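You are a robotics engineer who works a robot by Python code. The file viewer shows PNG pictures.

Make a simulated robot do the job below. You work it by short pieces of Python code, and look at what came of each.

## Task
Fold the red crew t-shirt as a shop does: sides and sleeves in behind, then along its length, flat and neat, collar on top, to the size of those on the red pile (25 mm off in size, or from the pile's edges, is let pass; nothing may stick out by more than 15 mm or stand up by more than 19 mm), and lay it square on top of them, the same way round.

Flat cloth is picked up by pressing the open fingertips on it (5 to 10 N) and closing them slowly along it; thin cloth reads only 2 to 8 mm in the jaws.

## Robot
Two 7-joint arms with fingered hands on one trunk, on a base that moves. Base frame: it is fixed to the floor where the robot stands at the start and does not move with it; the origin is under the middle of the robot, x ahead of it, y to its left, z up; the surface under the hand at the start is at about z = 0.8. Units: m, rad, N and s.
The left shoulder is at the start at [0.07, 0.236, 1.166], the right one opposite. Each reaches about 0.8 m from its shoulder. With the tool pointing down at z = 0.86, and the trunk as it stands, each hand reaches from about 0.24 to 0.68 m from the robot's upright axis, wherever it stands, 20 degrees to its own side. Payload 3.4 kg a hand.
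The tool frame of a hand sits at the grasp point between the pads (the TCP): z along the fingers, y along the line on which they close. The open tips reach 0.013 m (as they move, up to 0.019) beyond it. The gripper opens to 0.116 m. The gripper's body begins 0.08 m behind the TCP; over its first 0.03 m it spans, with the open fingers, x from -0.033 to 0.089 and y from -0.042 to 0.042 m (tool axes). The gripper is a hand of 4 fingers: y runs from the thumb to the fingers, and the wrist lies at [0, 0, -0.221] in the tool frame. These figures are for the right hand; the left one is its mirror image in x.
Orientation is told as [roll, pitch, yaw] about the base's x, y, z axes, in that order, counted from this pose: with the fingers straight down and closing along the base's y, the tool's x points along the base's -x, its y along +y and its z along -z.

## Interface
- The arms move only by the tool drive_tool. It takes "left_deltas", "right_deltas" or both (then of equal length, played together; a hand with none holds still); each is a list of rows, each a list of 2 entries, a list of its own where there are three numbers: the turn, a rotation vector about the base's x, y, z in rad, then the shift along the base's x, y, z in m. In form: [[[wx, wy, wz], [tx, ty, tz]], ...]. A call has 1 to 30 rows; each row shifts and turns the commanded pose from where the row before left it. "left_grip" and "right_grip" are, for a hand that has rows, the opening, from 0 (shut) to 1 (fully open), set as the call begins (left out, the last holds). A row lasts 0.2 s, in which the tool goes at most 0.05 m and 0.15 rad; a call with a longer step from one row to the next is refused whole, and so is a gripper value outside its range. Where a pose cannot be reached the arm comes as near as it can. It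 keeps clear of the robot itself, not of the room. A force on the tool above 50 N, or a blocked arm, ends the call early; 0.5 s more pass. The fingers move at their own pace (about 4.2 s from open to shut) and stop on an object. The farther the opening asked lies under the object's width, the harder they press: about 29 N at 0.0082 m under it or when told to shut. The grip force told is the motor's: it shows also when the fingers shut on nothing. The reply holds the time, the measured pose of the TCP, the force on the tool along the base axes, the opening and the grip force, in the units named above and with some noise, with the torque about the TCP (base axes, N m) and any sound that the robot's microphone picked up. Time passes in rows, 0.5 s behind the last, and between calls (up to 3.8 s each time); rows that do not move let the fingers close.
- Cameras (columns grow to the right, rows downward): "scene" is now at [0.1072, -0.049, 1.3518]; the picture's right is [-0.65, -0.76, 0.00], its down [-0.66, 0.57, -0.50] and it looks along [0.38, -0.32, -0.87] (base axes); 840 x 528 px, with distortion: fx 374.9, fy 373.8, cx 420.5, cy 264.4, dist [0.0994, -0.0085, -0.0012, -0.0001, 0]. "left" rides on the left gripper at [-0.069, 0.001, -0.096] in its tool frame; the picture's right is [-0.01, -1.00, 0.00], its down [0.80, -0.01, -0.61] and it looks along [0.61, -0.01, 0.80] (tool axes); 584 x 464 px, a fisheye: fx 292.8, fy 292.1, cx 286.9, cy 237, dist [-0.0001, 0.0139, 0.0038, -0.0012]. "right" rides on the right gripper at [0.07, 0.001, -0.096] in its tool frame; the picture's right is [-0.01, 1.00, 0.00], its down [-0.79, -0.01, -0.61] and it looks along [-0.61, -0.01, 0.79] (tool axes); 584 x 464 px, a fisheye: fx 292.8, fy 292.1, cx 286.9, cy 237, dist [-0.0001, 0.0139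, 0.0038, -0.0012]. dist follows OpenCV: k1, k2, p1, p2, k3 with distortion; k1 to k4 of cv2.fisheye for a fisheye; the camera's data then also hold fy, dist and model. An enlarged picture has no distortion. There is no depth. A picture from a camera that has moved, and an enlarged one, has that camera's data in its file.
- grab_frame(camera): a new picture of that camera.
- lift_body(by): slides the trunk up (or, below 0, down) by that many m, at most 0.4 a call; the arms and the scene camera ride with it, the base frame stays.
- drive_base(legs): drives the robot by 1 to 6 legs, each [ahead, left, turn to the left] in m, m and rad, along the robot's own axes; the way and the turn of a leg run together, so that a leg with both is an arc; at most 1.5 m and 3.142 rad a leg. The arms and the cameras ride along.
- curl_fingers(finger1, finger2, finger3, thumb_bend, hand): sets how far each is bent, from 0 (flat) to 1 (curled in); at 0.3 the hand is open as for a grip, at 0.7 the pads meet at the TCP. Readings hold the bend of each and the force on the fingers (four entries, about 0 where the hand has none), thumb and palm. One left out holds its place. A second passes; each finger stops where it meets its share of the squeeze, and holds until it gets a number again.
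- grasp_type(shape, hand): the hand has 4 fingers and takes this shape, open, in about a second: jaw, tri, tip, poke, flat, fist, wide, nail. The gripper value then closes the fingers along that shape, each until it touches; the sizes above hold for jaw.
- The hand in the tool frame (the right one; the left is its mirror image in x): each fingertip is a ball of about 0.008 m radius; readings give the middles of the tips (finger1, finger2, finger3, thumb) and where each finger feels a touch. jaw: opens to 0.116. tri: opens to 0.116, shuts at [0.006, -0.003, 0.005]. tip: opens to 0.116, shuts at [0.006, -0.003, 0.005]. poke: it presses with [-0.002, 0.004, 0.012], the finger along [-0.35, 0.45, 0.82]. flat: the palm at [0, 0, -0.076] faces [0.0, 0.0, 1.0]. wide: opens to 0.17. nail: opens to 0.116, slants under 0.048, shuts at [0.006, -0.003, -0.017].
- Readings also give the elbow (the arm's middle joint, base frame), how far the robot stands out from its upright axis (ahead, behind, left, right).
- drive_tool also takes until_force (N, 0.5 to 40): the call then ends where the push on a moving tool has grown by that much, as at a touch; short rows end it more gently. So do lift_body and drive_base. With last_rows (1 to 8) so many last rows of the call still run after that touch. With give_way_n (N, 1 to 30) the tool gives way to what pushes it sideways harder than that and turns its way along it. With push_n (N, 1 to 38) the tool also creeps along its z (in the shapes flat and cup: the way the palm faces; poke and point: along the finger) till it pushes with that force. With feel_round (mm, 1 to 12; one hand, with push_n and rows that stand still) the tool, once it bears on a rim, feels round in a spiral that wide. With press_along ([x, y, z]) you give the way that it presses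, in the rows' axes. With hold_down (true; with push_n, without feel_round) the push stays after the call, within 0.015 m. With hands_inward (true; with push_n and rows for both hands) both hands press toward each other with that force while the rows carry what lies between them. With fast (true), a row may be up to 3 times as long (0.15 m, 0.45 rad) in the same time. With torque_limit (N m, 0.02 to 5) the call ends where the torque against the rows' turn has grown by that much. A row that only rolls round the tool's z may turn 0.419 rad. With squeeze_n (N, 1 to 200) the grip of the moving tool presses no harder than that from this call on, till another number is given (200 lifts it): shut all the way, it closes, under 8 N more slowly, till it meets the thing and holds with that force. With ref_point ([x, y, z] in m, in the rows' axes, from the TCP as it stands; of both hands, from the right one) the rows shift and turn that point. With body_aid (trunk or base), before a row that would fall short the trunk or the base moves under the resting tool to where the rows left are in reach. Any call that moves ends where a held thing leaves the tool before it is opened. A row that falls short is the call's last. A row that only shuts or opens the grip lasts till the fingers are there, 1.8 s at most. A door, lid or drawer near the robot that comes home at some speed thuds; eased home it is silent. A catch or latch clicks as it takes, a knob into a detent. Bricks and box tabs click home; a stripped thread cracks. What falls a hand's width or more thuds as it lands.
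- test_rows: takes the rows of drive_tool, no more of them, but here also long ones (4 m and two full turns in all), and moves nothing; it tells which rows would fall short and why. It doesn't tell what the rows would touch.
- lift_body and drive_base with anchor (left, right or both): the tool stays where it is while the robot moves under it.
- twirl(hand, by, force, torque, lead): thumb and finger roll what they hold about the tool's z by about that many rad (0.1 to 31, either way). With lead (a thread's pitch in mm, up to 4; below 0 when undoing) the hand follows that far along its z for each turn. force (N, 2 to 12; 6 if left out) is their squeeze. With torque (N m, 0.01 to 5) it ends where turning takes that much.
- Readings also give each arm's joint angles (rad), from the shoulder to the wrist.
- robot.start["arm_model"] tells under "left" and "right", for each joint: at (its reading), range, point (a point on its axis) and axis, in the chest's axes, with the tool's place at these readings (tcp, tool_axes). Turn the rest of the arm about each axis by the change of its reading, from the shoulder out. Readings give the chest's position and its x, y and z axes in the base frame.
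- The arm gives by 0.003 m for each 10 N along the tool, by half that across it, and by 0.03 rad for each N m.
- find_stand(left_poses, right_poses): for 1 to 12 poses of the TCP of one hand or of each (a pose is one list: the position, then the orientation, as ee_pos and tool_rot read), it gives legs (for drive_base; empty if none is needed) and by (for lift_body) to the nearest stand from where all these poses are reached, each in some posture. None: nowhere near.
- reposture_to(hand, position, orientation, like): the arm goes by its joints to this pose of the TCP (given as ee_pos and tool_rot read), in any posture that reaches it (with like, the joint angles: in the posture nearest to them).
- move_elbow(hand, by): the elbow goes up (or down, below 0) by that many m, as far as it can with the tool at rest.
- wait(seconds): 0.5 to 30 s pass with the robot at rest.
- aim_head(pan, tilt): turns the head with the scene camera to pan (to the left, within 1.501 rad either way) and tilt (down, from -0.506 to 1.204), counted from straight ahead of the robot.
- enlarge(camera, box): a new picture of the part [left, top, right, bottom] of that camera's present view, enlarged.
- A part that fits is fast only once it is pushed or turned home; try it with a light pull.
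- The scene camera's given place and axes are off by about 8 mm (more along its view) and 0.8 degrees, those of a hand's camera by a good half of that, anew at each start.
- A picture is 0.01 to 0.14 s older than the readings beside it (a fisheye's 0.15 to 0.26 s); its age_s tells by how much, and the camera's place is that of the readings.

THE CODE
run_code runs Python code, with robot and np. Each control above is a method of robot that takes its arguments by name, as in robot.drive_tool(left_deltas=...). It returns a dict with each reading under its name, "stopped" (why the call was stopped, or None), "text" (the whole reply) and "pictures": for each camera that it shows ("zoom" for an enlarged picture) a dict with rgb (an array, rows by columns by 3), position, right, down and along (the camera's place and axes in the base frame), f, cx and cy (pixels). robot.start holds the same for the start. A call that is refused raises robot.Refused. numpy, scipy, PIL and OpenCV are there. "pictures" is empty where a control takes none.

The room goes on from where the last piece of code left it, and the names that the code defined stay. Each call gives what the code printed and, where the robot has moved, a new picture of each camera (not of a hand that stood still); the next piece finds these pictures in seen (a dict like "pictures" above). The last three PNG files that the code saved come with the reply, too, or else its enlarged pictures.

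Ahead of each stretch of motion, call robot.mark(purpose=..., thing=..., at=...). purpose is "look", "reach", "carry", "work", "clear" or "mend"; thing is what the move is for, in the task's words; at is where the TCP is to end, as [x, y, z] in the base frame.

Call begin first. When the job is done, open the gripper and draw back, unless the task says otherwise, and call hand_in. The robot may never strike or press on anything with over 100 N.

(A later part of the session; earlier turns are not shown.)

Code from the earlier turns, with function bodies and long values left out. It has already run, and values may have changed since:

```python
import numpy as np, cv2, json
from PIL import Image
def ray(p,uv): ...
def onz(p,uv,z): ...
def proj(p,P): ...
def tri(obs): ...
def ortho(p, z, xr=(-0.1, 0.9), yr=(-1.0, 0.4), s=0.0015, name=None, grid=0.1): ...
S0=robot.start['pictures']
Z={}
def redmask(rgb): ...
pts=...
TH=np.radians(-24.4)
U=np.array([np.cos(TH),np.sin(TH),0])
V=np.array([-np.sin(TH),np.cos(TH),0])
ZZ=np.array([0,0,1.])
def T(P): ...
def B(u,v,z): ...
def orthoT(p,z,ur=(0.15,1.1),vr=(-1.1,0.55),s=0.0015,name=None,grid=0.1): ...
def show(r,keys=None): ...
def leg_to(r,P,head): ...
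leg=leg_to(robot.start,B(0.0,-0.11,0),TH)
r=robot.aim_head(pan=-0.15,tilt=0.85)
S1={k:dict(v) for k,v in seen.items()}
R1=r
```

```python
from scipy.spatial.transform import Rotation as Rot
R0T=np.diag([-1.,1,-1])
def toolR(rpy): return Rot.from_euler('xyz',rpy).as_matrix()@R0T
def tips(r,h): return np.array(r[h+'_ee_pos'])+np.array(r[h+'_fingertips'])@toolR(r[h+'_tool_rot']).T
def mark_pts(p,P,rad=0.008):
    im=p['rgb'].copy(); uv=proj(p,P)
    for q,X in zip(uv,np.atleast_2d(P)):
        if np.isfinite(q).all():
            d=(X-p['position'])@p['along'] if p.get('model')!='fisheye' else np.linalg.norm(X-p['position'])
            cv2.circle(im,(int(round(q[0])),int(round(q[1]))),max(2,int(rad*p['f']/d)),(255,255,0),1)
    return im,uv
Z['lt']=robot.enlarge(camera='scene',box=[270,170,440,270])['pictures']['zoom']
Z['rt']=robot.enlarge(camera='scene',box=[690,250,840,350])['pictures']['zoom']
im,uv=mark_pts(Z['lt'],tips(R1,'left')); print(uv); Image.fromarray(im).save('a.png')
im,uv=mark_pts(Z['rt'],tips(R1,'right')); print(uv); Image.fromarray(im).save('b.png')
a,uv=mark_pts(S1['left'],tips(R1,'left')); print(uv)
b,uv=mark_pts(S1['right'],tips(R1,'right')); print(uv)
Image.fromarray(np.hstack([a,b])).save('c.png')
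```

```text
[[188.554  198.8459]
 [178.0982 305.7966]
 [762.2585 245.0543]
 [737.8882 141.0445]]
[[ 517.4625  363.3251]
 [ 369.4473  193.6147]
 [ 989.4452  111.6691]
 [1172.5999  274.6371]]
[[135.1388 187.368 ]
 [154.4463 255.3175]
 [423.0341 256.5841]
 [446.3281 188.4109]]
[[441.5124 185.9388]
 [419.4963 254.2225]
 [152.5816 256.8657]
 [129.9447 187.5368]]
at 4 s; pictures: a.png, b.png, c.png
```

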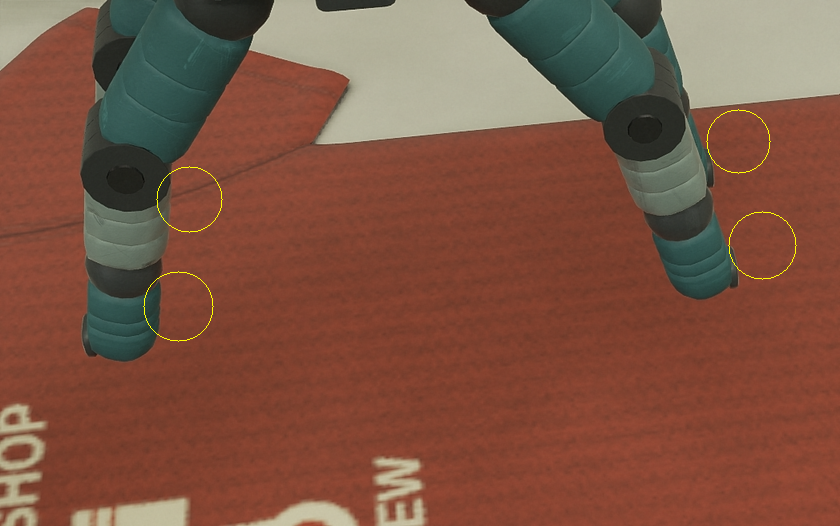

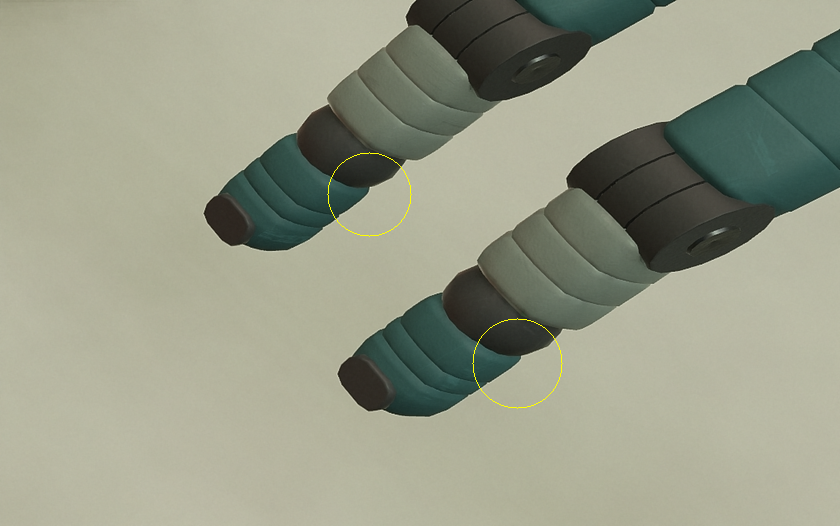

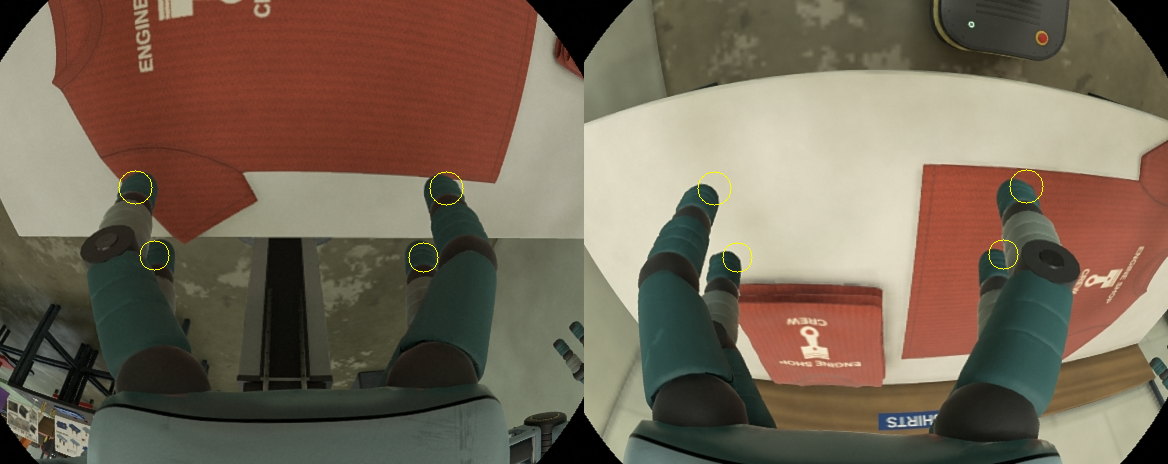

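```python
from scipy.optimize import least_squares
def sub(p,uv,w=4):
    f=p['rgb'].astype(np.float32); g=cv2.GaussianBlur(f[...,1],(0,0),0.7)
    c=cv2.cornerSubPix(g,np.array([[uv]],np.float32),(w,w),(-1,-1),(3,50,0.01))[0,0]
    return tuple(c) if np.hypot(*(c-np.array(uv)))<3 else uv
def blob(p,uv,w):
    f=p['rgb'][...,1].astype(float); x,y=int(round(uv[0])),int(round(uv[1]))
    for _ in range(3):
        yy,xx=np.mgrid[y-w:y+w+1,x-w:x+w+1]; a=f[y-w:y+w+1,x-w:x+w+1]; ww=np.clip((a.max()+a.min())/2+10-a,0,None)*(np.hypot(xx-x,yy-y)<=w)
        c=((xx*ww).sum()/ww.sum(),(yy*ww).sum()/ww.sum()); x,y=int(round(c[0])),int(round(c[1]))
    return c
OBS=[] # name, cam, pic, uv, sigma(px)
def add(n,cam,p,uv,s=1.0,f=sub): OBS.append((n,cam,p,f(p,uv) if f else uv,s))
for n,o in pts.items():
    for k,uv in o.items(): add(n,k,S0[k],uv,2.0 if n in('sl_near_tip','sh_near','collar_near') else 1.0, sub if n!='sh_near' else None)
add('hem_far','scene',S1['scene'],(502,180)); add('hem_near','scene',S1['scene'],(595,359)); add('armpit_near','scene',S1['scene'],(338,401)); add('sl_near_low','scene',S1['scene'],(352,430))
add('sh_near','scene',S1['scene'],(177,403),1.5,None); add('collar_near','scene',S1['scene'],(159,332),1.5); add('collar_far','scene',S1['scene'],(183,264),1.5); add('collar_far','scene',S0['scene'],(196,184),1.5)
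add('armpit_far','scene',S1['scene'],(333,197)); add('sl_far_low','scene',S1['scene'],(341,182))
add('hem_near','right',S1['right'],(339,164)); add('hem_far','right',S1['right'],(318,359)); add('armpit_near','right',S1['right'],(556,180)); add('sl_near_low','right',S1['right'],(558,156))
add('hem_near','left',S1['left'],(495,183)); add('armpit_near','left',S1['left'],(244,172)); add('sl_near_low','left',S1['left'],(257,201)); add('sh_near','left',S1['left'],(103,158),1.5,None); add('collar_near','left',S1['left'],(52,83),1.5); add('sl_near_tip','left',S1['left'],(185,244),2)
add('ring','scene',S0['scene'],(356,183),0.7,lambda p,uv:blob(p,uv,6)); add('ring','scene',S1['scene'],(333,276),0.7,lambda p,uv:blob(p,uv,6)); add('ring','left',S0['left'],(496,75),0.7,lambda p,uv:blob(p,uv,7)); add('ring','right',S0['right'],(364,263),0.7,lambda p,uv:blob(p,uv,6))
add('P_ring','scene',Z['pile_s'],(446,277),2.5,None); add('P_ring','right',Z['pile_r'],(132,257),2.5,None); add('P_ring','scene',Z['pile_s1'],(468,310),2.5,None); add('P_ring','right',Z['pile_r1'],(312,273),2.5,None)
add('P_pin','scene',Z['pile_s'],(391,218),2.5,None); add('P_pin','right',Z['pile_r'],(159,327),2.5,None); add('P_pin','scene',Z['pile_s1'],(418,247),2.5,None); add('P_pin','right',Z['pile_r1'],(325,324),2.5,None)
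tl,tr=tips(R1,'left'),tips(R1,'right')
KN=[('scene',Z['lt'],(123,326),tl[1],5),('scene',Z['lt'],(702,265),tl[2],5),('scene',Z['rt'],(402,372),tr[0],7),('scene',Z['rt'],(265,209),tr[1],7)]
for i,uv in enumerate([(138,189),(159,255),(420,256),(440,190)]): KN.append(('left',S1['left'],uv,tl[i],3))
for i,uv in enumerate([(431,195),(409,264),(141,266),(117,200)]): KN.append(('right',S1['right'],uv,tr[i],3))
CAMS=['scene','left','right']
def corr(p,d):
    R=np.array([p['right'],p['down'],p['along']]); q=dict(p)
    q['position']=np.array(p['position'])+d[:3]@R
    R2=Rot.from_rotvec(d[3:]).as_matrix().T@R
    q['right'],q['down'],q['along']=R2; return q
def bundle(zfix=None):
    names=sorted({o[0] for o in OBS})
    X0=np.array([np.mean([onz(o[2],o[3],0.85 if n[0]=='P' else 0.8)[0] for o in OBS if o[0]==n],0) for n in names])
    def res(x):
        D=dict(zip(CAMS,x[:18].reshape(3,6))); zt=x[18]; X=dict(zip(names,x[19:].reshape(-1,3))); e=[]
        for n,c,p,uv,s in OBS: e+=list((proj(corr(p,D[c]),X[n])[0]-uv)/s)
        for c,p,uv,P,s in KN: e+=list((proj(corr(p,D[c]),P)[0]-uv)/s)
        for c in CAMS:
            k=1 if c=='scene' else 0.55
            e+=list(D[c][:3]/(0.007*k))+list(D[c][3:]/(0.011*k))
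        for n in names:
            if n[0]!='P' and n!='sl_near_tip': e.append((X[n][2]-zt)/0.001)
        if zfix: e.append((zt-zfix)/0.001)
        return np.array(e)
    s=least_squares(res,np.r_[np.zeros(18),0.8,X0.ravel()],loss='soft_l1',x_scale=0.01)
    return dict(zip(CAMS,s.x[:18].reshape(3,6))),s.x[18],dict(zip(names,s.x[19:].reshape(-1,3))),res(s.x)
CAL,zt,X,e=bundle()
print(CAL,zt,np.sqrt(np.mean(e**2)))
for n in X: print(n,T(X[n]))
print(np.round(e,1))
def C(p,cam): return corr(p,CAL[cam])
```

```text
{'scene': array([ 0.0078, -0.0016, -0.0042,  0.0054,  0.0136,  0.0017]), 'left': array([-0.0001, -0.0001, -0.0046, -0.0004,  0.0033, -0.    ]), 'right': array([ 0.0054, -0.0041,  0.0005,  0.0052,  0.004 ,  0.0017])} 0.8018757706597984 0.41096374849283557
P_pin [ 0.75   -0.6484  0.849 ]
P_ring [ 0.6903 -0.6495  0.848 ]
armpit_far [ 0.8797 -0.0444  0.8017]
armpit_near [ 0.3776 -0.0452  0.8015]
collar_far [0.7036 0.2443 0.8019]
collar_near [0.55   0.2439 0.8018]
hem_far [ 0.8792 -0.4601  0.8018]
hem_near [ 0.3805 -0.4609  0.8017]
ring [ 0.6292 -0.0408  0.8023]
sh_near [0.4153 0.1816 0.8016]
sl_far_low [ 0.9289 -0.0629  0.8018]
sl_far_tip [1.0088 0.0704 0.8021]
sl_near_low [ 0.3328 -0.065   0.8025]
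sl_near_tip [0.2467 0.0695 0.8028]
[ 0.3  0.5  0.6  0.   1.4 -1.3 -0.   0.6 -0.6  0.3  0.1 -0.3 -0.2 -0.1
  0.1  0.1 -0.   0.6 -0.   0.4 -0.1  0.5 -0.2 -0.4  0.7 -0.1  0.4  0.3
  0.1 -0.1 -0.1  0.1  0.1  0.   0.3 -0.2 -0.5  0.5 -0.8 -0.2  0.3 -0.2
  0.8  0.1  0.2  0.  -0.2  0.2 -0.1 -0.3 -0.2  0.3  0.5  0.2 -0.  -0.4
 -0.1 -0.1  0.1  0.1  0.3 -0.2  0.1 -0.4 -0.   0.   0.2  0.2  0.1 -0.1
  0.  -0.1  0.3  0.3  0.2 -0.   0.2 -0.1 -1.5  0.   0.   0.2 -0.5  0.3
  0.3  0.2  0.3 -0.2 -0.2 -0.6  0.1 -0.3 -0.4  0.3 -0.5 -0.4 -0.4 -0.3
 -0.1  0.1  0.1 -0.   0.2 -0.3 -0.1 -0.3 -0.  -0.1 -0.4 -0.1  0.1 -0.1
  0.4  0.3 -0.  -0.2  0.5  0.  -0.5 -0.1 -0.5  0.   0.2  0.  -0.2  0.3
 -0.   0.   0.3  0.2  0.1 -0.3  1.1 -0.2 -0.6  0.5  1.2  0.2 -0.  -0.
 -1.2 -0.1  0.6 -0.   1.4 -1.1  0.1  0.9  0.7  0.3 -0.2 -0.3 -0.  -0.1
 -0.1 -0.2  0.4 -0.2 -0.   0.2  0.6]
at 4 s; pictures: none, as the robot has not moved
```

```python
a=orthoT(C(Z['pile_s1'],'scene'),0.847,ur=(0.55,1.0),vr=(-0.85,-0.45),s=0.0007,grid=0.05)
b=orthoT(C(Z['pile_r1'],'right'),0.847,ur=(0.55,1.0),vr=(-0.85,-0.45),s=0.0007,grid=0.05)
Image.fromarray(np.hstack([a,b])).save('a.png')
orthoT(C(S1['scene'],'scene'),0.802,ur=(0.2,1.06),vr=(-0.55,0.35),s=0.001,grid=0.05,name='b.png')
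ps,pr=C(Z['pile_s1'],'scene'),C(Z['pile_r1'],'right')
for n,a_,b_ in [('top far-left',(112,103),(517,443)),('top far-right',(478,68),(192,449)),('collar L',(174,85),(450,448)),('collar R',(365,65),(282,452)),('near-left top',(314,424),(513,197))]:
    x,e=tri([(ps,a_),(pr,b_)]); print(n,T(x),e)
for n,uv,z in [('nr top',(762,372),0.845),('nr mid',(735,392),0.828),('nr bot',(727,430),0.81),('nl bot',(283,477),0.807),('fl bot',(96,153),0.812),('fl mid',(95,134),0.828)]: print(n,T(onz(ps,uv,z)[0]))
sc=C(S1['scene'],'scene')
for uv in [(95,174),(737,119),(300,512),(800,422)]: print('table',T(onz(sc,uv,0.8)[0]))
```

```text
top far-left [ 0.9214 -0.5084  0.8565] [0.0001, 0.0001]
top far-right [ 0.9312 -0.7847  0.8536] [0.0002, 0.0002]
collar L [ 0.9508 -0.5662  0.8473] [0.0004, 0.0004]
collar R [ 0.9585 -0.7145  0.8456] [0.0004, 0.0004]
near-left top [ 0.6091 -0.5154  0.8521] [0.0001, 0.0001]
nr top [ 0.6162 -0.7915  0.845 ]
nr mid [ 0.6186 -0.7864  0.828 ]
nr bot [ 0.606  -0.7832  0.81  ]
nl bot [ 0.6129 -0.5134  0.807 ]
fl bot [ 0.9291 -0.5086  0.812 ]
fl mid [ 0.9289 -0.5046  0.828 ]
table [1.0292 0.4968 0.8   ]
table [ 1.0339 -1.1862  0.8   ]
table [0.2473 0.0003 0.8   ]
table [ 0.2572 -0.6913  0.8   ]
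at 4 s; pictures: a.png, b.png
```

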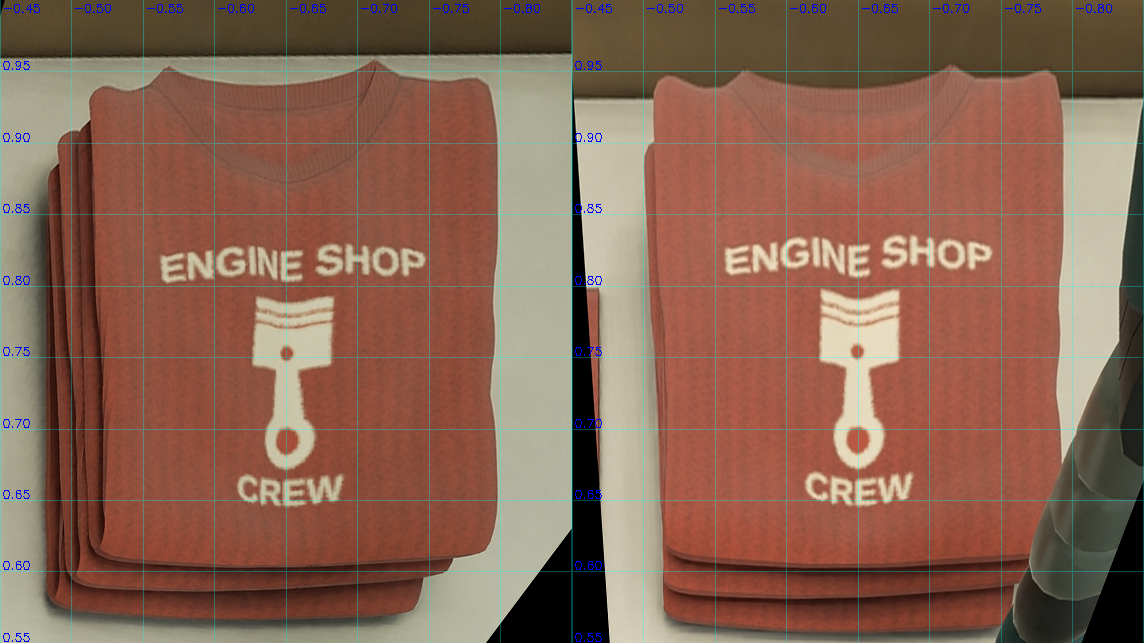

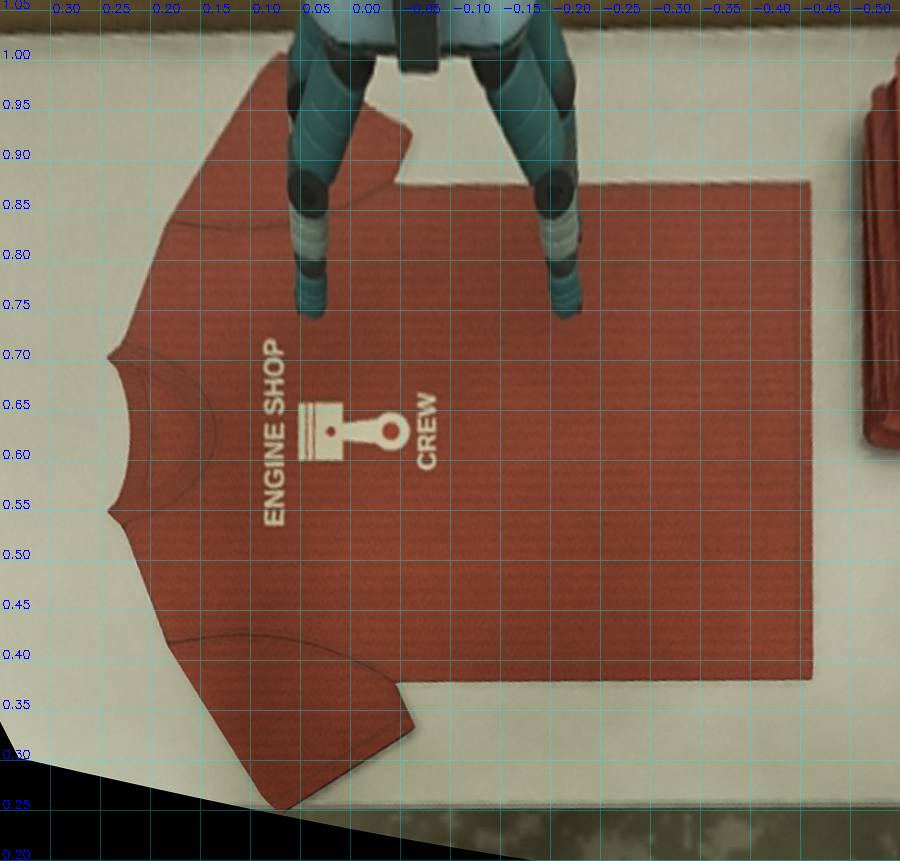

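```python
def RT(yaw,tilt=0.,side=0.):
    return Rot.from_rotvec(U*np.radians(side)).as_matrix()@Rot.from_rotvec(-V*np.radians(tilt)).as_matrix()@Rot.from_euler('z',TH+np.radians(yaw)).as_matrix()@R0T
def cur(r,h): return np.array(r[h+'_ee_pos'],float),toolR(r[h+'_tool_rot'])
def rows_of(start,poses):
    p,R=start; out=[]
    for p2,R2 in poses:
        out.append([[float(x) for x in Rot.from_matrix(R2@R.T).as_rotvec()],[float(x) for x in p2-p]]); p,R=p2,R2
    return out
def P(u,v,z,yaw,tilt=0.,side=0.): return (B(u,v,z),RT(yaw,tilt,side))
def test(r,L=None,Rr=None):
    kw={}
    if L: kw['left_deltas']=rows_of(cur(r,'left'),L)
    if Rr: kw['right_deltas']=rows_of(cur(r,'right'),Rr)
    t=robot.test_rows(**kw); print(t['text']); return t
vL,vR=0.167,-0.428
def plan(v,yaw,tl):
    return [P(0.487,v,0.9,yaw),P(0.487,v,0.815,yaw),P(0.487,v,0.95,yaw,tl*0.3),P(0.45,v,1.15,yaw,tl*0.7),P(0.38,v,1.33,yaw,tl),P(0.50,v,1.2,yaw,tl),P(0.63,v,1.07,yaw,tl),P(0.49,v,0.94,yaw,tl),P(0.35,v,0.815,yaw,tl)]
for yl,yr,tl in [(90,90,40),(-90,-90,40),(90,90,55)]:
    print('---',yl,yr,tl); test(r,plan(vL,yl,tl),plan(vR,yr,tl))
```

```text
--- 90 90 40
left hand would fall short: row 9 (row 9: joint 4, 5 at its end (1 is at the shoulder); short by 0.066 m and 0.0 rad; the last pose is in reach with the trunk moved by 0.05 m; with body_aid the robot looks for a place from which the rows are in reach)
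left fingertips at the last pose, as now bent (base frame): [[0.352, 0.046, 0.769], [0.336, 0.011, 0.769], [0.428, -0.03, 0.854], [0.444, 0.004, 0.854]]
right fingertips at the last pose, as now bent (base frame): [[0.091, -0.531, 0.77], [0.106, -0.496, 0.77], [0.198, -0.538, 0.854], [0.183, -0.572, 0.854]]
--- -90 -90 40
left hand would fall short: row 9 (row 9: joint 4, 5 at its end (1 is at the shoulder); short by 0.065 m and 0.0 rad; the last pose is in reach with the trunk moved by 0.05 m; with body_aid the robot looks for a place from which the rows are in reach)
left fingertips at the last pose, as now bent (base frame): [[0.428, -0.03, 0.854], [0.444, 0.004, 0.854], [0.352, 0.046, 0.769], [0.336, 0.011, 0.769]]
right fingertips at the last pose, as now bent (base frame): [[0.198, -0.538, 0.854], [0.183, -0.572, 0.854], [0.09, -0.531, 0.77], [0.106, -0.496, 0.77]]
--- 90 90 55
left hand would fall short: row 8, 9 (row 8: joint 5 at its end (1 is at the shoulder); short by 0.005 m and 0.0 rad; another posture of the arm reaches the last pose; with body_aid the robot looks for a place from which the rows are in reach)
left fingertips at the last pose, as now bent (base frame): [[0.364, 0.04, 0.759], [0.349, 0.006, 0.759], [0.418, -0.025, 0.867], [0.433, 0.009, 0.867]]
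right fingertips at the last pose, as now bent (base frame): [[0.103, -0.536, 0.759], [0.119, -0.502, 0.759], [0.187, -0.533, 0.867], [0.172, -0.567, 0.867]]
at 4 s; pictures: scene
```

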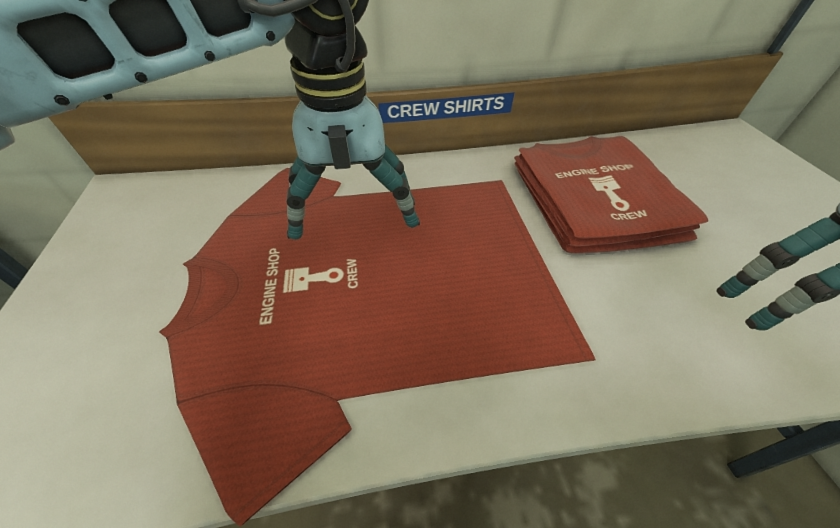

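```python
def plan(v,yaw,tl,u1,dv=0.025):
    return [P(0.487,v,0.9,yaw),P(0.487,v,0.815,yaw),P(0.487,v,0.95,yaw,tl*0.3),P(0.47,v+dv/2,1.15,yaw,tl*0.7),P(u1+0.03,v+dv,1.33,yaw,tl),P(u1+0.15,v+dv,1.2,yaw,tl),P(u1+0.29,v+dv,1.07,yaw,tl),P(u1+0.14,v+dv,0.94,yaw,tl),P(u1,v+dv,0.815,yaw,tl),P(u1-0.03,v+dv,0.85,yaw,tl)]
for yl,yr,tl,u1 in [(90,90,40,0.42),(90,90,40,0.45),(90,90,30,0.40),(90,90,50,0.45),(90,90,30,0.43)]:
    print('---',yl,yr,tl,u1); test(r,plan(vL,yl,tl,u1),plan(vR,yr,tl,u1))
```

```text
--- 90 90 40 0.42
left hand would fall short: row 9 (row 9: joint 5 at its end (1 is at the shoulder); short by 0.018 m and 0.0 rad; another posture of the arm reaches the last pose; with body_aid the robot looks for a place from which the rows are in reach)
left fingertips at the last pose, as now bent (base frame): [[0.399, 0.052, 0.804], [0.383, 0.018, 0.804], [0.475, -0.024, 0.889], [0.491, 0.011, 0.889]]
right fingertips at the last pose, as now bent (base frame): [[0.137, -0.524, 0.805], [0.153, -0.49, 0.805], [0.245, -0.531, 0.889], [0.229, -0.566, 0.889]]
--- 90 90 40 0.45
every row is in reach
left fingertips at the last pose, as now bent (base frame): [[0.426, 0.04, 0.804], [0.41, 0.005, 0.804], [0.502, -0.036, 0.889], [0.518, -0.002, 0.889]]
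right fingertips at the last pose, as now bent (base frame): [[0.165, -0.537, 0.805], [0.18, -0.502, 0.805], [0.272, -0.544, 0.889], [0.257, -0.578, 0.889]]
--- 90 90 30 0.4
every row is in reach
left fingertips at the last pose, as now bent (base frame): [[0.374, 0.064, 0.813], [0.358, 0.029, 0.813], [0.462, -0.018, 0.879], [0.478, 0.016, 0.879]]
right fingertips at the last pose, as now bent (base frame): [[0.112, -0.513, 0.813], [0.128, -0.478, 0.813], [0.232, -0.526, 0.88], [0.216, -0.56, 0.88]]
--- 90 90 50 0.45
left hand would fall short: row 9, 10 (row 9: joint 5 at its end (1 is at the shoulder); short by 0.065 m and 0.0 rad; another posture of the arm reaches the last pose; with body_aid the robot looks for a place from which the rows are in reach)
left fingertips at the last pose, as now bent (base frame): [[0.434, 0.036, 0.797], [0.418, 0.002, 0.797], [0.496, -0.033, 0.898], [0.511, 0.001, 0.898]]
right fingertips at the last pose, as now bent (base frame): [[0.173, -0.54, 0.797], [0.188, -0.506, 0.797], [0.266, -0.541, 0.898], [0.25, -0.575, 0.898]]
--- 90 90 30 0.43
right hand would fall short: row 7 (row 7: joint 1, 2 at its end (1 is at the shoulder); short by 0.019 m and 0.0 rad; another posture of the arm reaches the last pose; with body_aid the robot looks for a place from which the rows are in reach)
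left fingertips at the last pose, as now bent (base frame): [[0.401, 0.051, 0.813], [0.386, 0.017, 0.813], [0.49, -0.031, 0.879], [0.505, 0.004, 0.879]]
right fingertips at the last pose, as now bent (base frame): [[0.14, -0.525, 0.813], [0.155, -0.491, 0.813], [0.26, -0.538, 0.88], [0.244, -0.573, 0.88]]
at 4 s; pictures: scene
```

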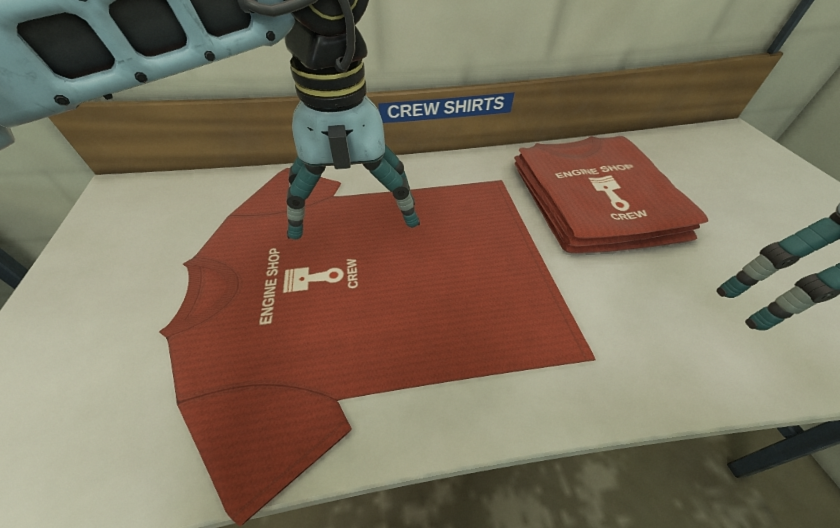

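```python
from scipy.interpolate import PchipInterpolator, CubicSpline
from scipy.spatial.transform import Slerp
def dense(start,way,N=400,lin=False):
    ps=np.array([start[0]]+[w[0] for w in way]); Rs=Rot.from_matrix([start[1]]+[w[1] for w in way])
    k=np.arange(len(ps)); t=np.linspace(0,k[-1],N)
    pp=PchipInterpolator(k,T(ps))(t) if (len(ps)>2 and not lin) else np.stack([np.interp(t,k,T(ps)[:,i]) for i in range(3)],1)
    return pp[:,:1]*U+pp[:,1:2]*V+pp[:,2:]*ZZ,Slerp(k,Rs)(t)
def mkrows(r,L=None,Rr=None,step=0.035,rstep=0.12,ramp=3,lin=False,n=None):
    D={}
    if L: D['left']=dense(cur(r,'left'),L,lin=lin)
    if Rr: D['right']=dense(cur(r,'right'),Rr,lin=lin)
    c=np.max([np.maximum(np.linalg.norm(np.diff(p,axis=0),axis=1)/step,(R[1:]*R[:-1].inv()).magnitude()/rstep) for p,R in D.values()],0)
    s=np.r_[0,np.cumsum(c+1e-9)]
    m=n or 1
    while True:
        w=np.minimum(1,np.minimum(np.arange(1,m+1),np.arange(m,0,-1))/(ramp+1))
        if n or w.sum()>=s[-1]: break
        m+=1
    q=np.cumsum(w)/w.sum()*s[-1]; idx=np.interp(q,s,np.arange(len(s)))
    kw={}
    for h,(p,R) in D.items():
        ii=np.arange(len(p)); pp=np.stack([np.interp(idx,ii,p[:,i]) for i in range(3)],1); RR=Slerp(ii,R)(np.clip(idx,0,len(p)-1)).as_matrix()
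        kw[h+'_deltas']=rows_of(cur(r,h),list(zip(pp,RR)))
    return kw
def go(L=None,Rr=None,step=0.035,rstep=0.12,ramp=3,lin=False,n=None,hold=0,check=True,**extra):
    global r
    kw=mkrows(r,L,Rr,step,rstep,ramp,lin,n)
    for k in kw: kw[k]+=[[[0,0,0],[0,0,0]]]*hold
    m=len(next(iter(kw.values()))); assert m<=30,m
    if check:
        t=robot.test_rows(**kw)
        if 'fall short' in t['text']: print(t['text']); raise RuntimeError('not in reach')
    r=robot.drive_tool(**kw,**extra); print('rows',m); show(r); return r
def fl(x): return [float(a) for a in x]
robot.mark(purpose='reach',thing='red crew t-shirt, near fold line at shoulder and hem',at=fl(B(0.487,vL,0.82)))
go([P(0.485,0.10,0.96,60),P(0.487,vL,0.845,90)],[P(0.45,-0.45,0.96,60),P(0.487,vR,0.845,90)],left_grip=0.43,right_grip=0.43)
print(r['left_fingertips'],r['right_fingertips'],r['left_elbow'],r['right_elbow'])
```

```text
rows 17
t 8.4 stopped None base [-0.0433, -0.0959, -0.427] chest z 1.1657
left T [0.4856 0.1682 0.8452] rot [0.0, -0.002, 1.143] F [-0.5, 0.0, 0.2] gap 0.0498 ff 0.0 q [1.602, 0.963, -1.909, 1.693, -1.595, 1.258, 0.731]
right T [ 0.4856 -0.4265  0.8455] rot [0.004, 0.004, 1.143] F [0.1, -0.4, 0.1] gap 0.0492 ff 0.0 q [-1.089, 2.297, 0.586, 1.656, 1.89, -0.965, -2.587]
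[[-0.0184, 0.0332, 0.0051], [0.0194, 0.0335, 0.0048], [0.0197, -0.0325, 0.0052], [-0.0193, -0.0337, 0.0039]] [[0.0183, 0.0327, 0.0054], [-0.0185, 0.0328, 0.0052], [-0.0187, -0.0318, 0.0053], [0.019, -0.0329, 0.004]] [0.367, 0.206, 1.162] [0.009, -0.592, 1.234]
at 8 s; pictures: scene, right, left
```

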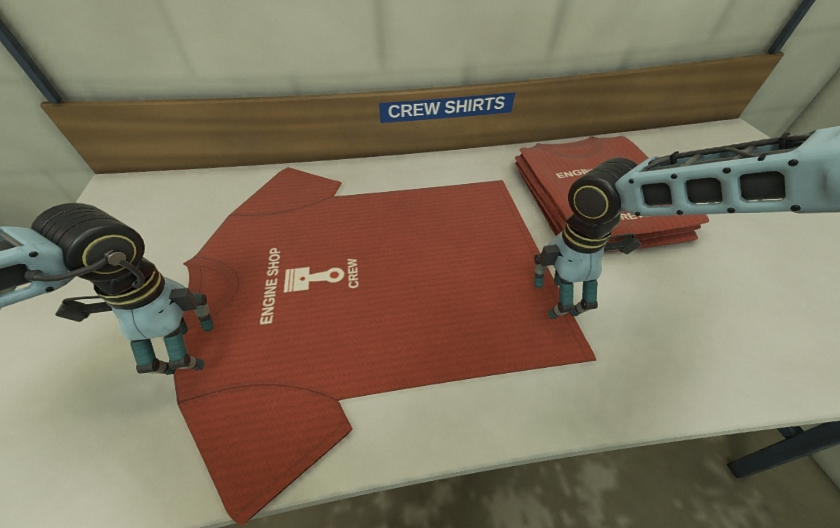

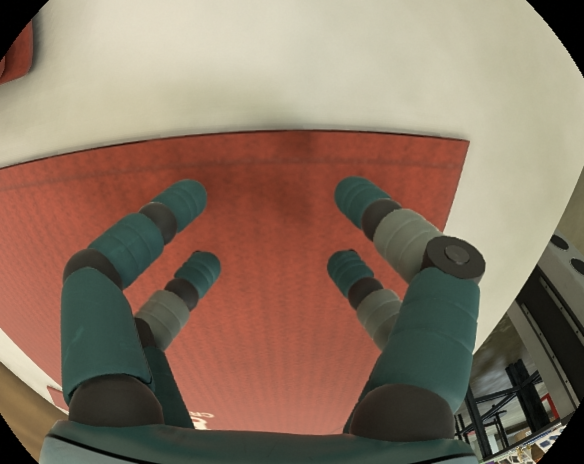

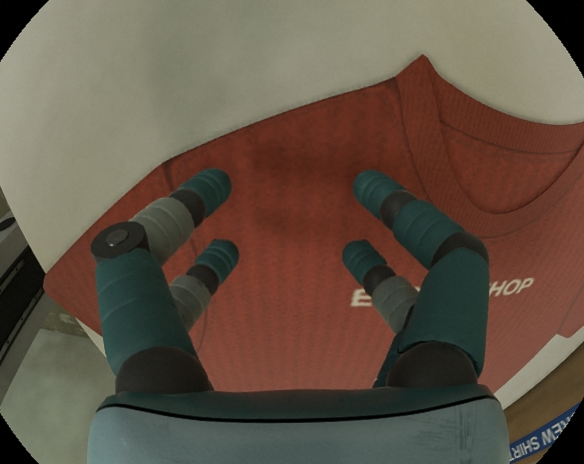

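```python
S2={k:dict(v) for k,v in seen.items()}; R2=r
add('hem_near','right',S2['right'],(469,141),1.5); add('sh_near','left',S2['left'],(164,162),2,None); add('collar_near','left',S2['left'],(422,54),2); add('sl_near_tip','left',S2['left'],(44,285),3,None)
add('sl_far_tip','scene',seen['scene'],(288,168),1.5)
print(T(onz(C(S2['right'],'right'),[(469,141),(290,130),(100,143)],0.802)))
print(T(onz(C(S2['left'],'left'),[(164,162),(422,54),(290,113)],0.802)))
CAL,zt,X,e=bundle(); print(CAL,zt,np.sqrt(np.mean(e**2)))
for n in X: print(n,T(X[n]))
print(T(tips(r,'left')),T(tips(r,'right')))
```

```text
[[ 0.3796 -0.459   0.802 ]
 [ 0.4774 -0.459   0.802 ]
 [ 0.5807 -0.4612  0.802 ]]
[[0.4184 0.1841 0.802 ]
 [0.5514 0.2443 0.802 ]
 [0.4876 0.2085 0.802 ]]
{'scene': array([ 0.0082, -0.0019, -0.0045,  0.005 ,  0.0126,  0.0026]), 'left': array([-0.0006,  0.0002, -0.0052,  0.0002,  0.0027,  0.0005]), 'right': array([ 0.0053, -0.0044,  0.0006,  0.0047,  0.0049,  0.0024])} 0.8020623913265639 0.44709111821242825
P_pin [ 0.7498 -0.648   0.8486]
P_ring [ 0.6901 -0.6491  0.8475]
armpit_far [ 0.8796 -0.0441  0.8019]
armpit_near [ 0.3776 -0.0448  0.8017]
collar_far [0.704  0.2449 0.8021]
collar_near [0.5509 0.2447 0.802 ]
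hem_far [ 0.8788 -0.4596  0.802 ]
hem_near [ 0.3801 -0.4599  0.8024]
ring [ 0.6292 -0.0405  0.8025]
sh_near [0.4164 0.1832 0.8013]
sl_far_low [ 0.9288 -0.0626  0.802 ]
sl_far_tip [1.0081 0.0701 0.8022]
sl_near_low [ 0.3327 -0.0645  0.8026]
sl_near_tip [0.2468 0.0704 0.8013]
[[0.4524 0.1867 0.8401]
 [0.452  0.1489 0.8404]
 [0.518  0.1485 0.84  ]
 [0.5193 0.1875 0.8413]] [[ 0.4528 -0.4448  0.8403]
 [ 0.4528 -0.408   0.8404]
 [ 0.5174 -0.4079  0.84  ]
 [ 0.5184 -0.4456  0.8414]]
at 8 s; pictures: none, as the robot has not moved
```

```python
Z0=[[0,0,0],[0,0,0]]
kw=mkrows(r,[P(0.487,vL,0.820,90)],[P(0.487,vR,0.820,90)],step=0.012,ramp=1)
r=robot.drive_tool(**kw,until_force=5); show(r)
r=robot.drive_tool(left_deltas=[Z0]*5,right_deltas=[Z0]*5,push_n=7); show(r); print(r['text'])
```

```text
t 10.0 stopped None base [-0.0433, -0.0959, -0.427] chest z 1.1658
left T [0.4869 0.1671 0.8207] rot [0.002, -0.002, 1.143] F [-0.2, 0.1, -0.2] gap 0.0498 ff 0.2 q [1.552, 0.935, -1.92, 1.655, -1.618, 1.208, 0.73]
right T [ 0.4869 -0.4282  0.8205] rot [-0.005, -0.005, 1.143] F [0.1, 0.1, 0.8] gap 0.0492 ff 0.0 q [-1.159, 2.311, 0.586, 1.623, 1.878, -0.902, -2.592]
t 11.6 stopped None base [-0.0433, -0.0959, -0.427] chest z 1.1659
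left T [0.4871 0.1672 0.8145] rot [-0.002, 0.0, 1.143] F [0.5, 0.2, 8.2] gap 0.0502 ff 0.0 q [1.534, 0.925, -1.922, 1.637, -1.623, 1.192, 0.724]
right T [ 0.4868 -0.428   0.815 ] rot [-0.003, -0.003, 1.148] F [0.3, -0.6, 6.8] gap 0.0495 ff 0.1 q [-1.169, 2.335, 0.569, 1.604, 1.899, -0.88, -2.608]
time_s: 11.6
left_ee_pos: [0.5127, -0.049, 0.8145]
left_tool_rot: [-0.002, 0.0, 1.143]
left_ft_force: [0.5, 0.2, 8.2]
left_mean force: [0.06, -0.12, 3.94]
left_ft_torque: [-0.01, 0.05, 0.01]
left_finger_gap: 0.0502
left_finger_force: 0.0
left_shape: jaw
left_bend: [0.53, 0.53, 0.53, 0.52]
left_finger forces: [0.0, 0.1, 0.0, 0.0, 0.0, 0.0]
left_fingertips: [[-0.0184, 0.0332, 0.0051], [0.019, 0.0327, 0.0045], [0.0191, -0.0328, 0.0046], [-0.0193, -0.0337, 0.0039]]
left_joint angles: [1.534, 0.925, -1.922, 1.637, -1.623, 1.192, 0.724]
left_elbow: [0.37, 0.197, 1.149]
right_ee_pos: [0.2665, -0.5909, 0.815]
right_tool_rot: [-0.003, -0.003, 1.148]
right_ft_force: [0.3, -0.6, 6.8]
right_mean force: [0.01, -0.15, 3.53]
right_ft_torque: [0.07, 0.05, -0.03]
right_finger_gap: 0.0495
right_finger_force: 0.1
right_shape: jaw
right_bend: [0.53, 0.53, 0.53, 0.53]
right_finger forces: [0.0, 0.0, 0.1, 0.0, 0.1, 0.0]
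right_fingertips: [[0.0188, 0.0337, 0.0041], [-0.0185, 0.0336, 0.0043], [-0.0196, -0.0328, 0.0048], [0.019, -0.0329, 0.004]]
right_joint angles: [-1.169, 2.335, 0.569, 1.604, 1.899, -0.88, -2.608]
right_elbow: [0.022, -0.591, 1.222]
left joints allow a turn about the tool's z of: [3.665, -2.269]
right joints allow a turn about the tool's z of: [5.76, -0.349]
trunk travel left (down, up): [-0.673, 0.267]
robot x, y, heading: [-0.0433, -0.0959, -0.427]
stands out: [0.55, 0.26, 0.51, 0.5]
chest position: [-0.0424, -0.0972, 1.1659]
chest axes: [[0.9107, -0.4131, -0.0013], [0.4131, 0.9107, 0.0], [0.0011, -0.0006, 1.0]]
head pan, tilt: [-0.152, 0.852]
at 12 s; pictures: scene, right, left
```

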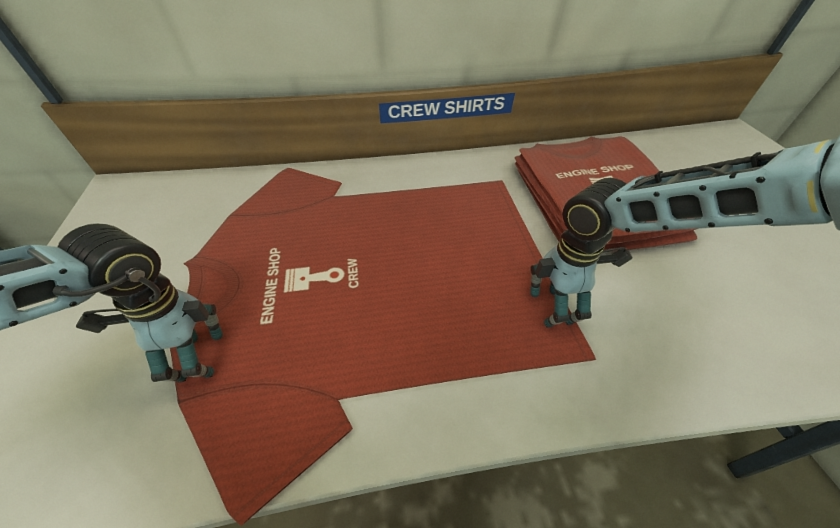

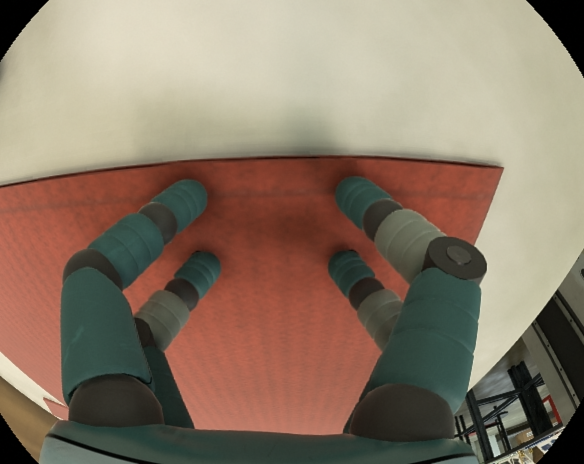

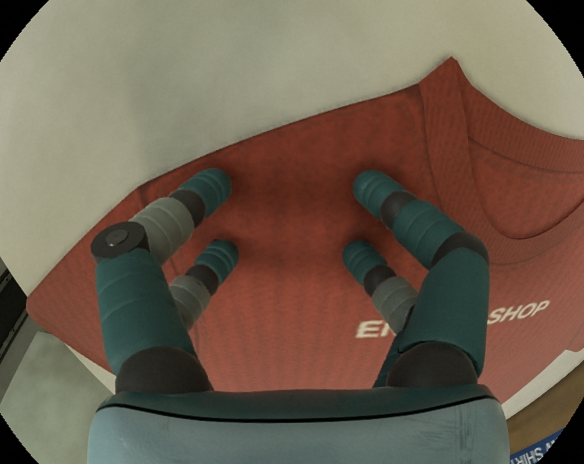

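```python
r=robot.drive_tool(left_deltas=[Z0]*11,right_deltas=[Z0]*11,push_n=7,left_grip=0,right_grip=0); show(r); print(r['text'])
```

```text
t 16.7 stopped None base [-0.0433, -0.0959, -0.427] chest z 1.1658
left T [0.4874 0.1667 0.8151] rot [0.0, -0.002, 1.143] F [0.5, 0.3, 6.4] gap 0.003 ff 29.2 q [1.536, 0.925, -1.92, 1.637, -1.623, 1.197, 0.726]
right T [ 0.4872 -0.428   0.814 ] rot [-0.005, -0.007, 1.15] F [0.6, -0.2, 7.1] gap 0.0149 ff 28.9 q [-1.169, 2.335, 0.565, 1.604, 1.904, -0.873, -2.615]
time_s: 16.7
left_ee_pos: [0.5127, -0.0495, 0.8151]
left_tool_rot: [0.0, -0.002, 1.143]
left_ft_force: [0.5, 0.3, 6.4]
left_mean force: [0.41, -0.09, 6.72]
left_ft_torque: [0.0, 0.09, 0.01]
left_finger_gap: 0.003
left_finger_force: 29.2
left_shape: jaw
left_bend: [0.69, 0.67, 0.72, 0.69]
left_finger forces: [0.0, 0.1, 0.0, 0.1, 0.0, 0.0]
left_fingertips: [[-0.0184, 0.0101, 0.0042], [0.0189, 0.0131, 0.0043], [0.0191, -0.0033, 0.0037], [-0.0178, -0.0079, 0.0037]]
left_joint angles: [1.536, 0.925, -1.92, 1.637, -1.623, 1.197, 0.726]
left_elbow: [0.37, 0.197, 1.149]
right_ee_pos: [0.2669, -0.5911, 0.814]
right_tool_rot: [-0.005, -0.007, 1.15]
right_ft_force: [0.6, -0.2, 7.1]
right_mean force: [0.81, 0.89, 7.06]
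right_ft_torque: [0.12, 0.0, 0.01]
right_finger_gap: 0.0149
right_finger_force: 28.9
right_shape: jaw
right_bend: [0.72, 0.69, 0.71, 0.65]
right_finger forces: [0.1, 0.1, 0.0, 0.1, 0.0, 0.0]
right_fingertips: [[0.0196, 0.0071, -0.0001], [-0.0196, 0.0111, 0.0036], [-0.0189, -0.0056, 0.0034], [0.0185, -0.0108, 0.0011]]
right_joint angles: [-1.169, 2.335, 0.565, 1.604, 1.904, -0.873, -2.615]
right_elbow: [0.022, -0.591, 1.222]
left joints allow a turn about the tool's z of: [3.665, -2.269]
right joints allow a turn about the tool's z of: [5.76, -0.349]
trunk travel left (down, up): [-0.673, 0.267]
robot x, y, heading: [-0.0433, -0.0959, -0.427]
stands out: [0.54, 0.26, 0.51, 0.5]
chest position: [-0.0422, -0.0973, 1.1658]
chest axes: [[0.9106, -0.4132, -0.0015], [0.4132, 0.9106, 0.0], [0.0013, -0.0006, 1.0]]
head pan, tilt: [-0.152, 0.852]
at 17 s; pictures: scene, right, left
```

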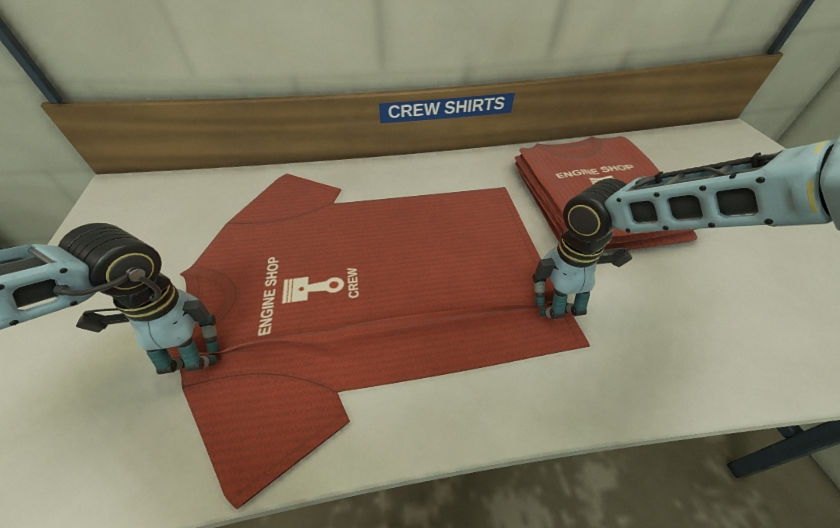

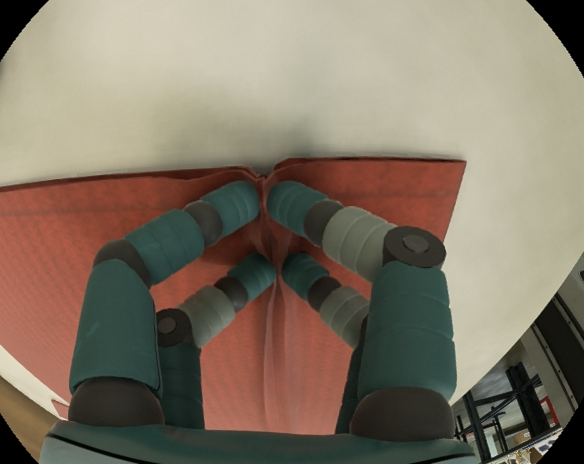

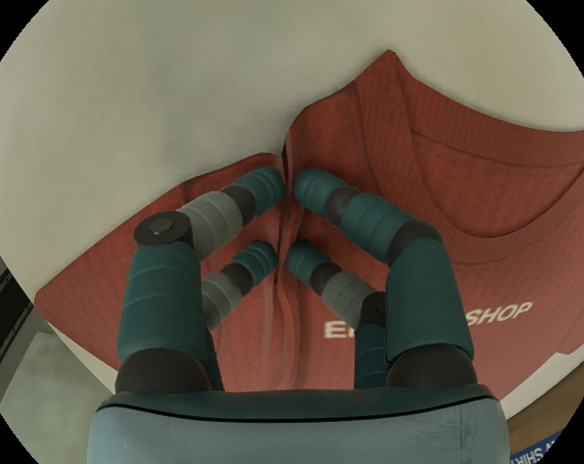

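```python
robot.enlarge(camera='right',box=[190,130,350,310]); robot.enlarge(camera='left',box=[200,90,380,310]); robot.enlarge(camera='scene',box=[170,240,610,440])
```

```text
at 17 s; pictures: 033_zoom.png, 034_zoom.png, 035_zoom.png
```

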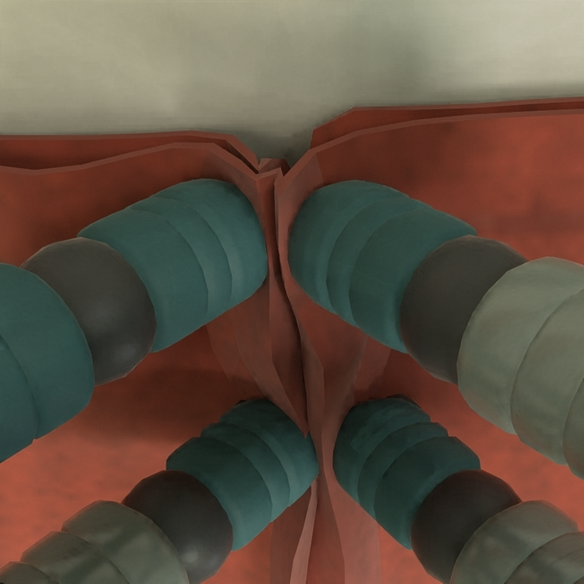

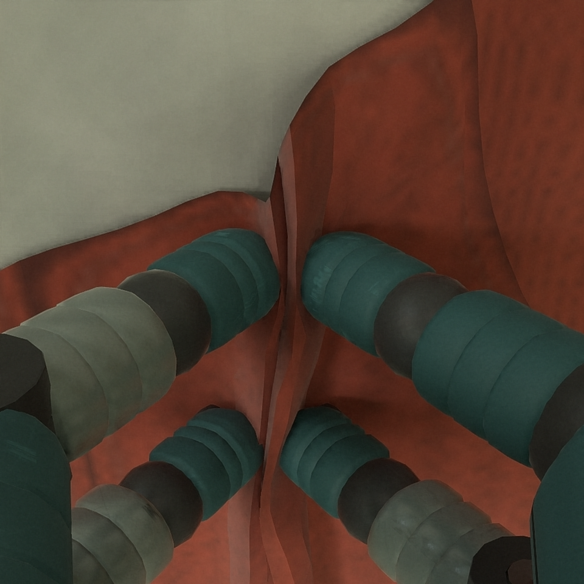

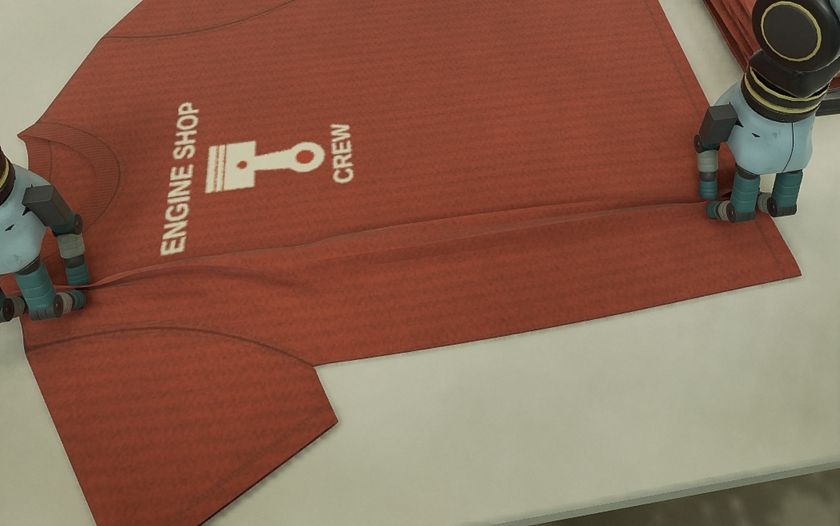

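```python
robot.mark(purpose='work',thing='red crew t-shirt, fold sides and sleeves in behind',at=fl(B(0.47,vL+0.025,1.33)))
go([P(0.487,vL+0.002,0.875,90,3)],[P(0.487,vR-0.002,0.875,90,3)],step=0.015,ramp=2)
print(r['left_fingertips'],r['right_fingertips'])
robot.enlarge(camera='right',box=[130,80,420,340]); robot.enlarge(camera='left',box=[140,70,430,340]); robot.enlarge(camera='scene',box=[140,200,640,500])
```

```text
rows 7
t 18.6 stopped None base [-0.0433, -0.0959, -0.427] chest z 1.1661
left T [0.4869 0.1684 0.8718] rot [-0.051, 0.005, 1.148] F [0.3, -1.2, -0.9] gap 0.003 ff 29.2 q [1.634, 1.019, -1.866, 1.768, -1.621, 1.285, 0.761]
right T [ 0.4872 -0.4296  0.8721] rot [-0.049, 0.0, 1.143] F [0.3, 0.6, -1.3] gap 0.0139 ff 28.9 q [-0.949, 2.286, 0.497, 1.73, 1.904, -0.932, -2.578]
[[-0.0184, 0.0101, 0.0042], [0.0189, 0.0131, 0.0043], [0.0191, -0.0033, 0.0037], [-0.0178, -0.0079, 0.0037]] [[0.0196, 0.0071, -0.0001], [-0.0193, 0.0107, 0.0042], [-0.0183, -0.0066, 0.0041], [0.0185, -0.0108, 0.0011]]
at 19 s; pictures: scene, right, left, 038_zoom.png, 039_zoom.png, 040_zoom.png
```

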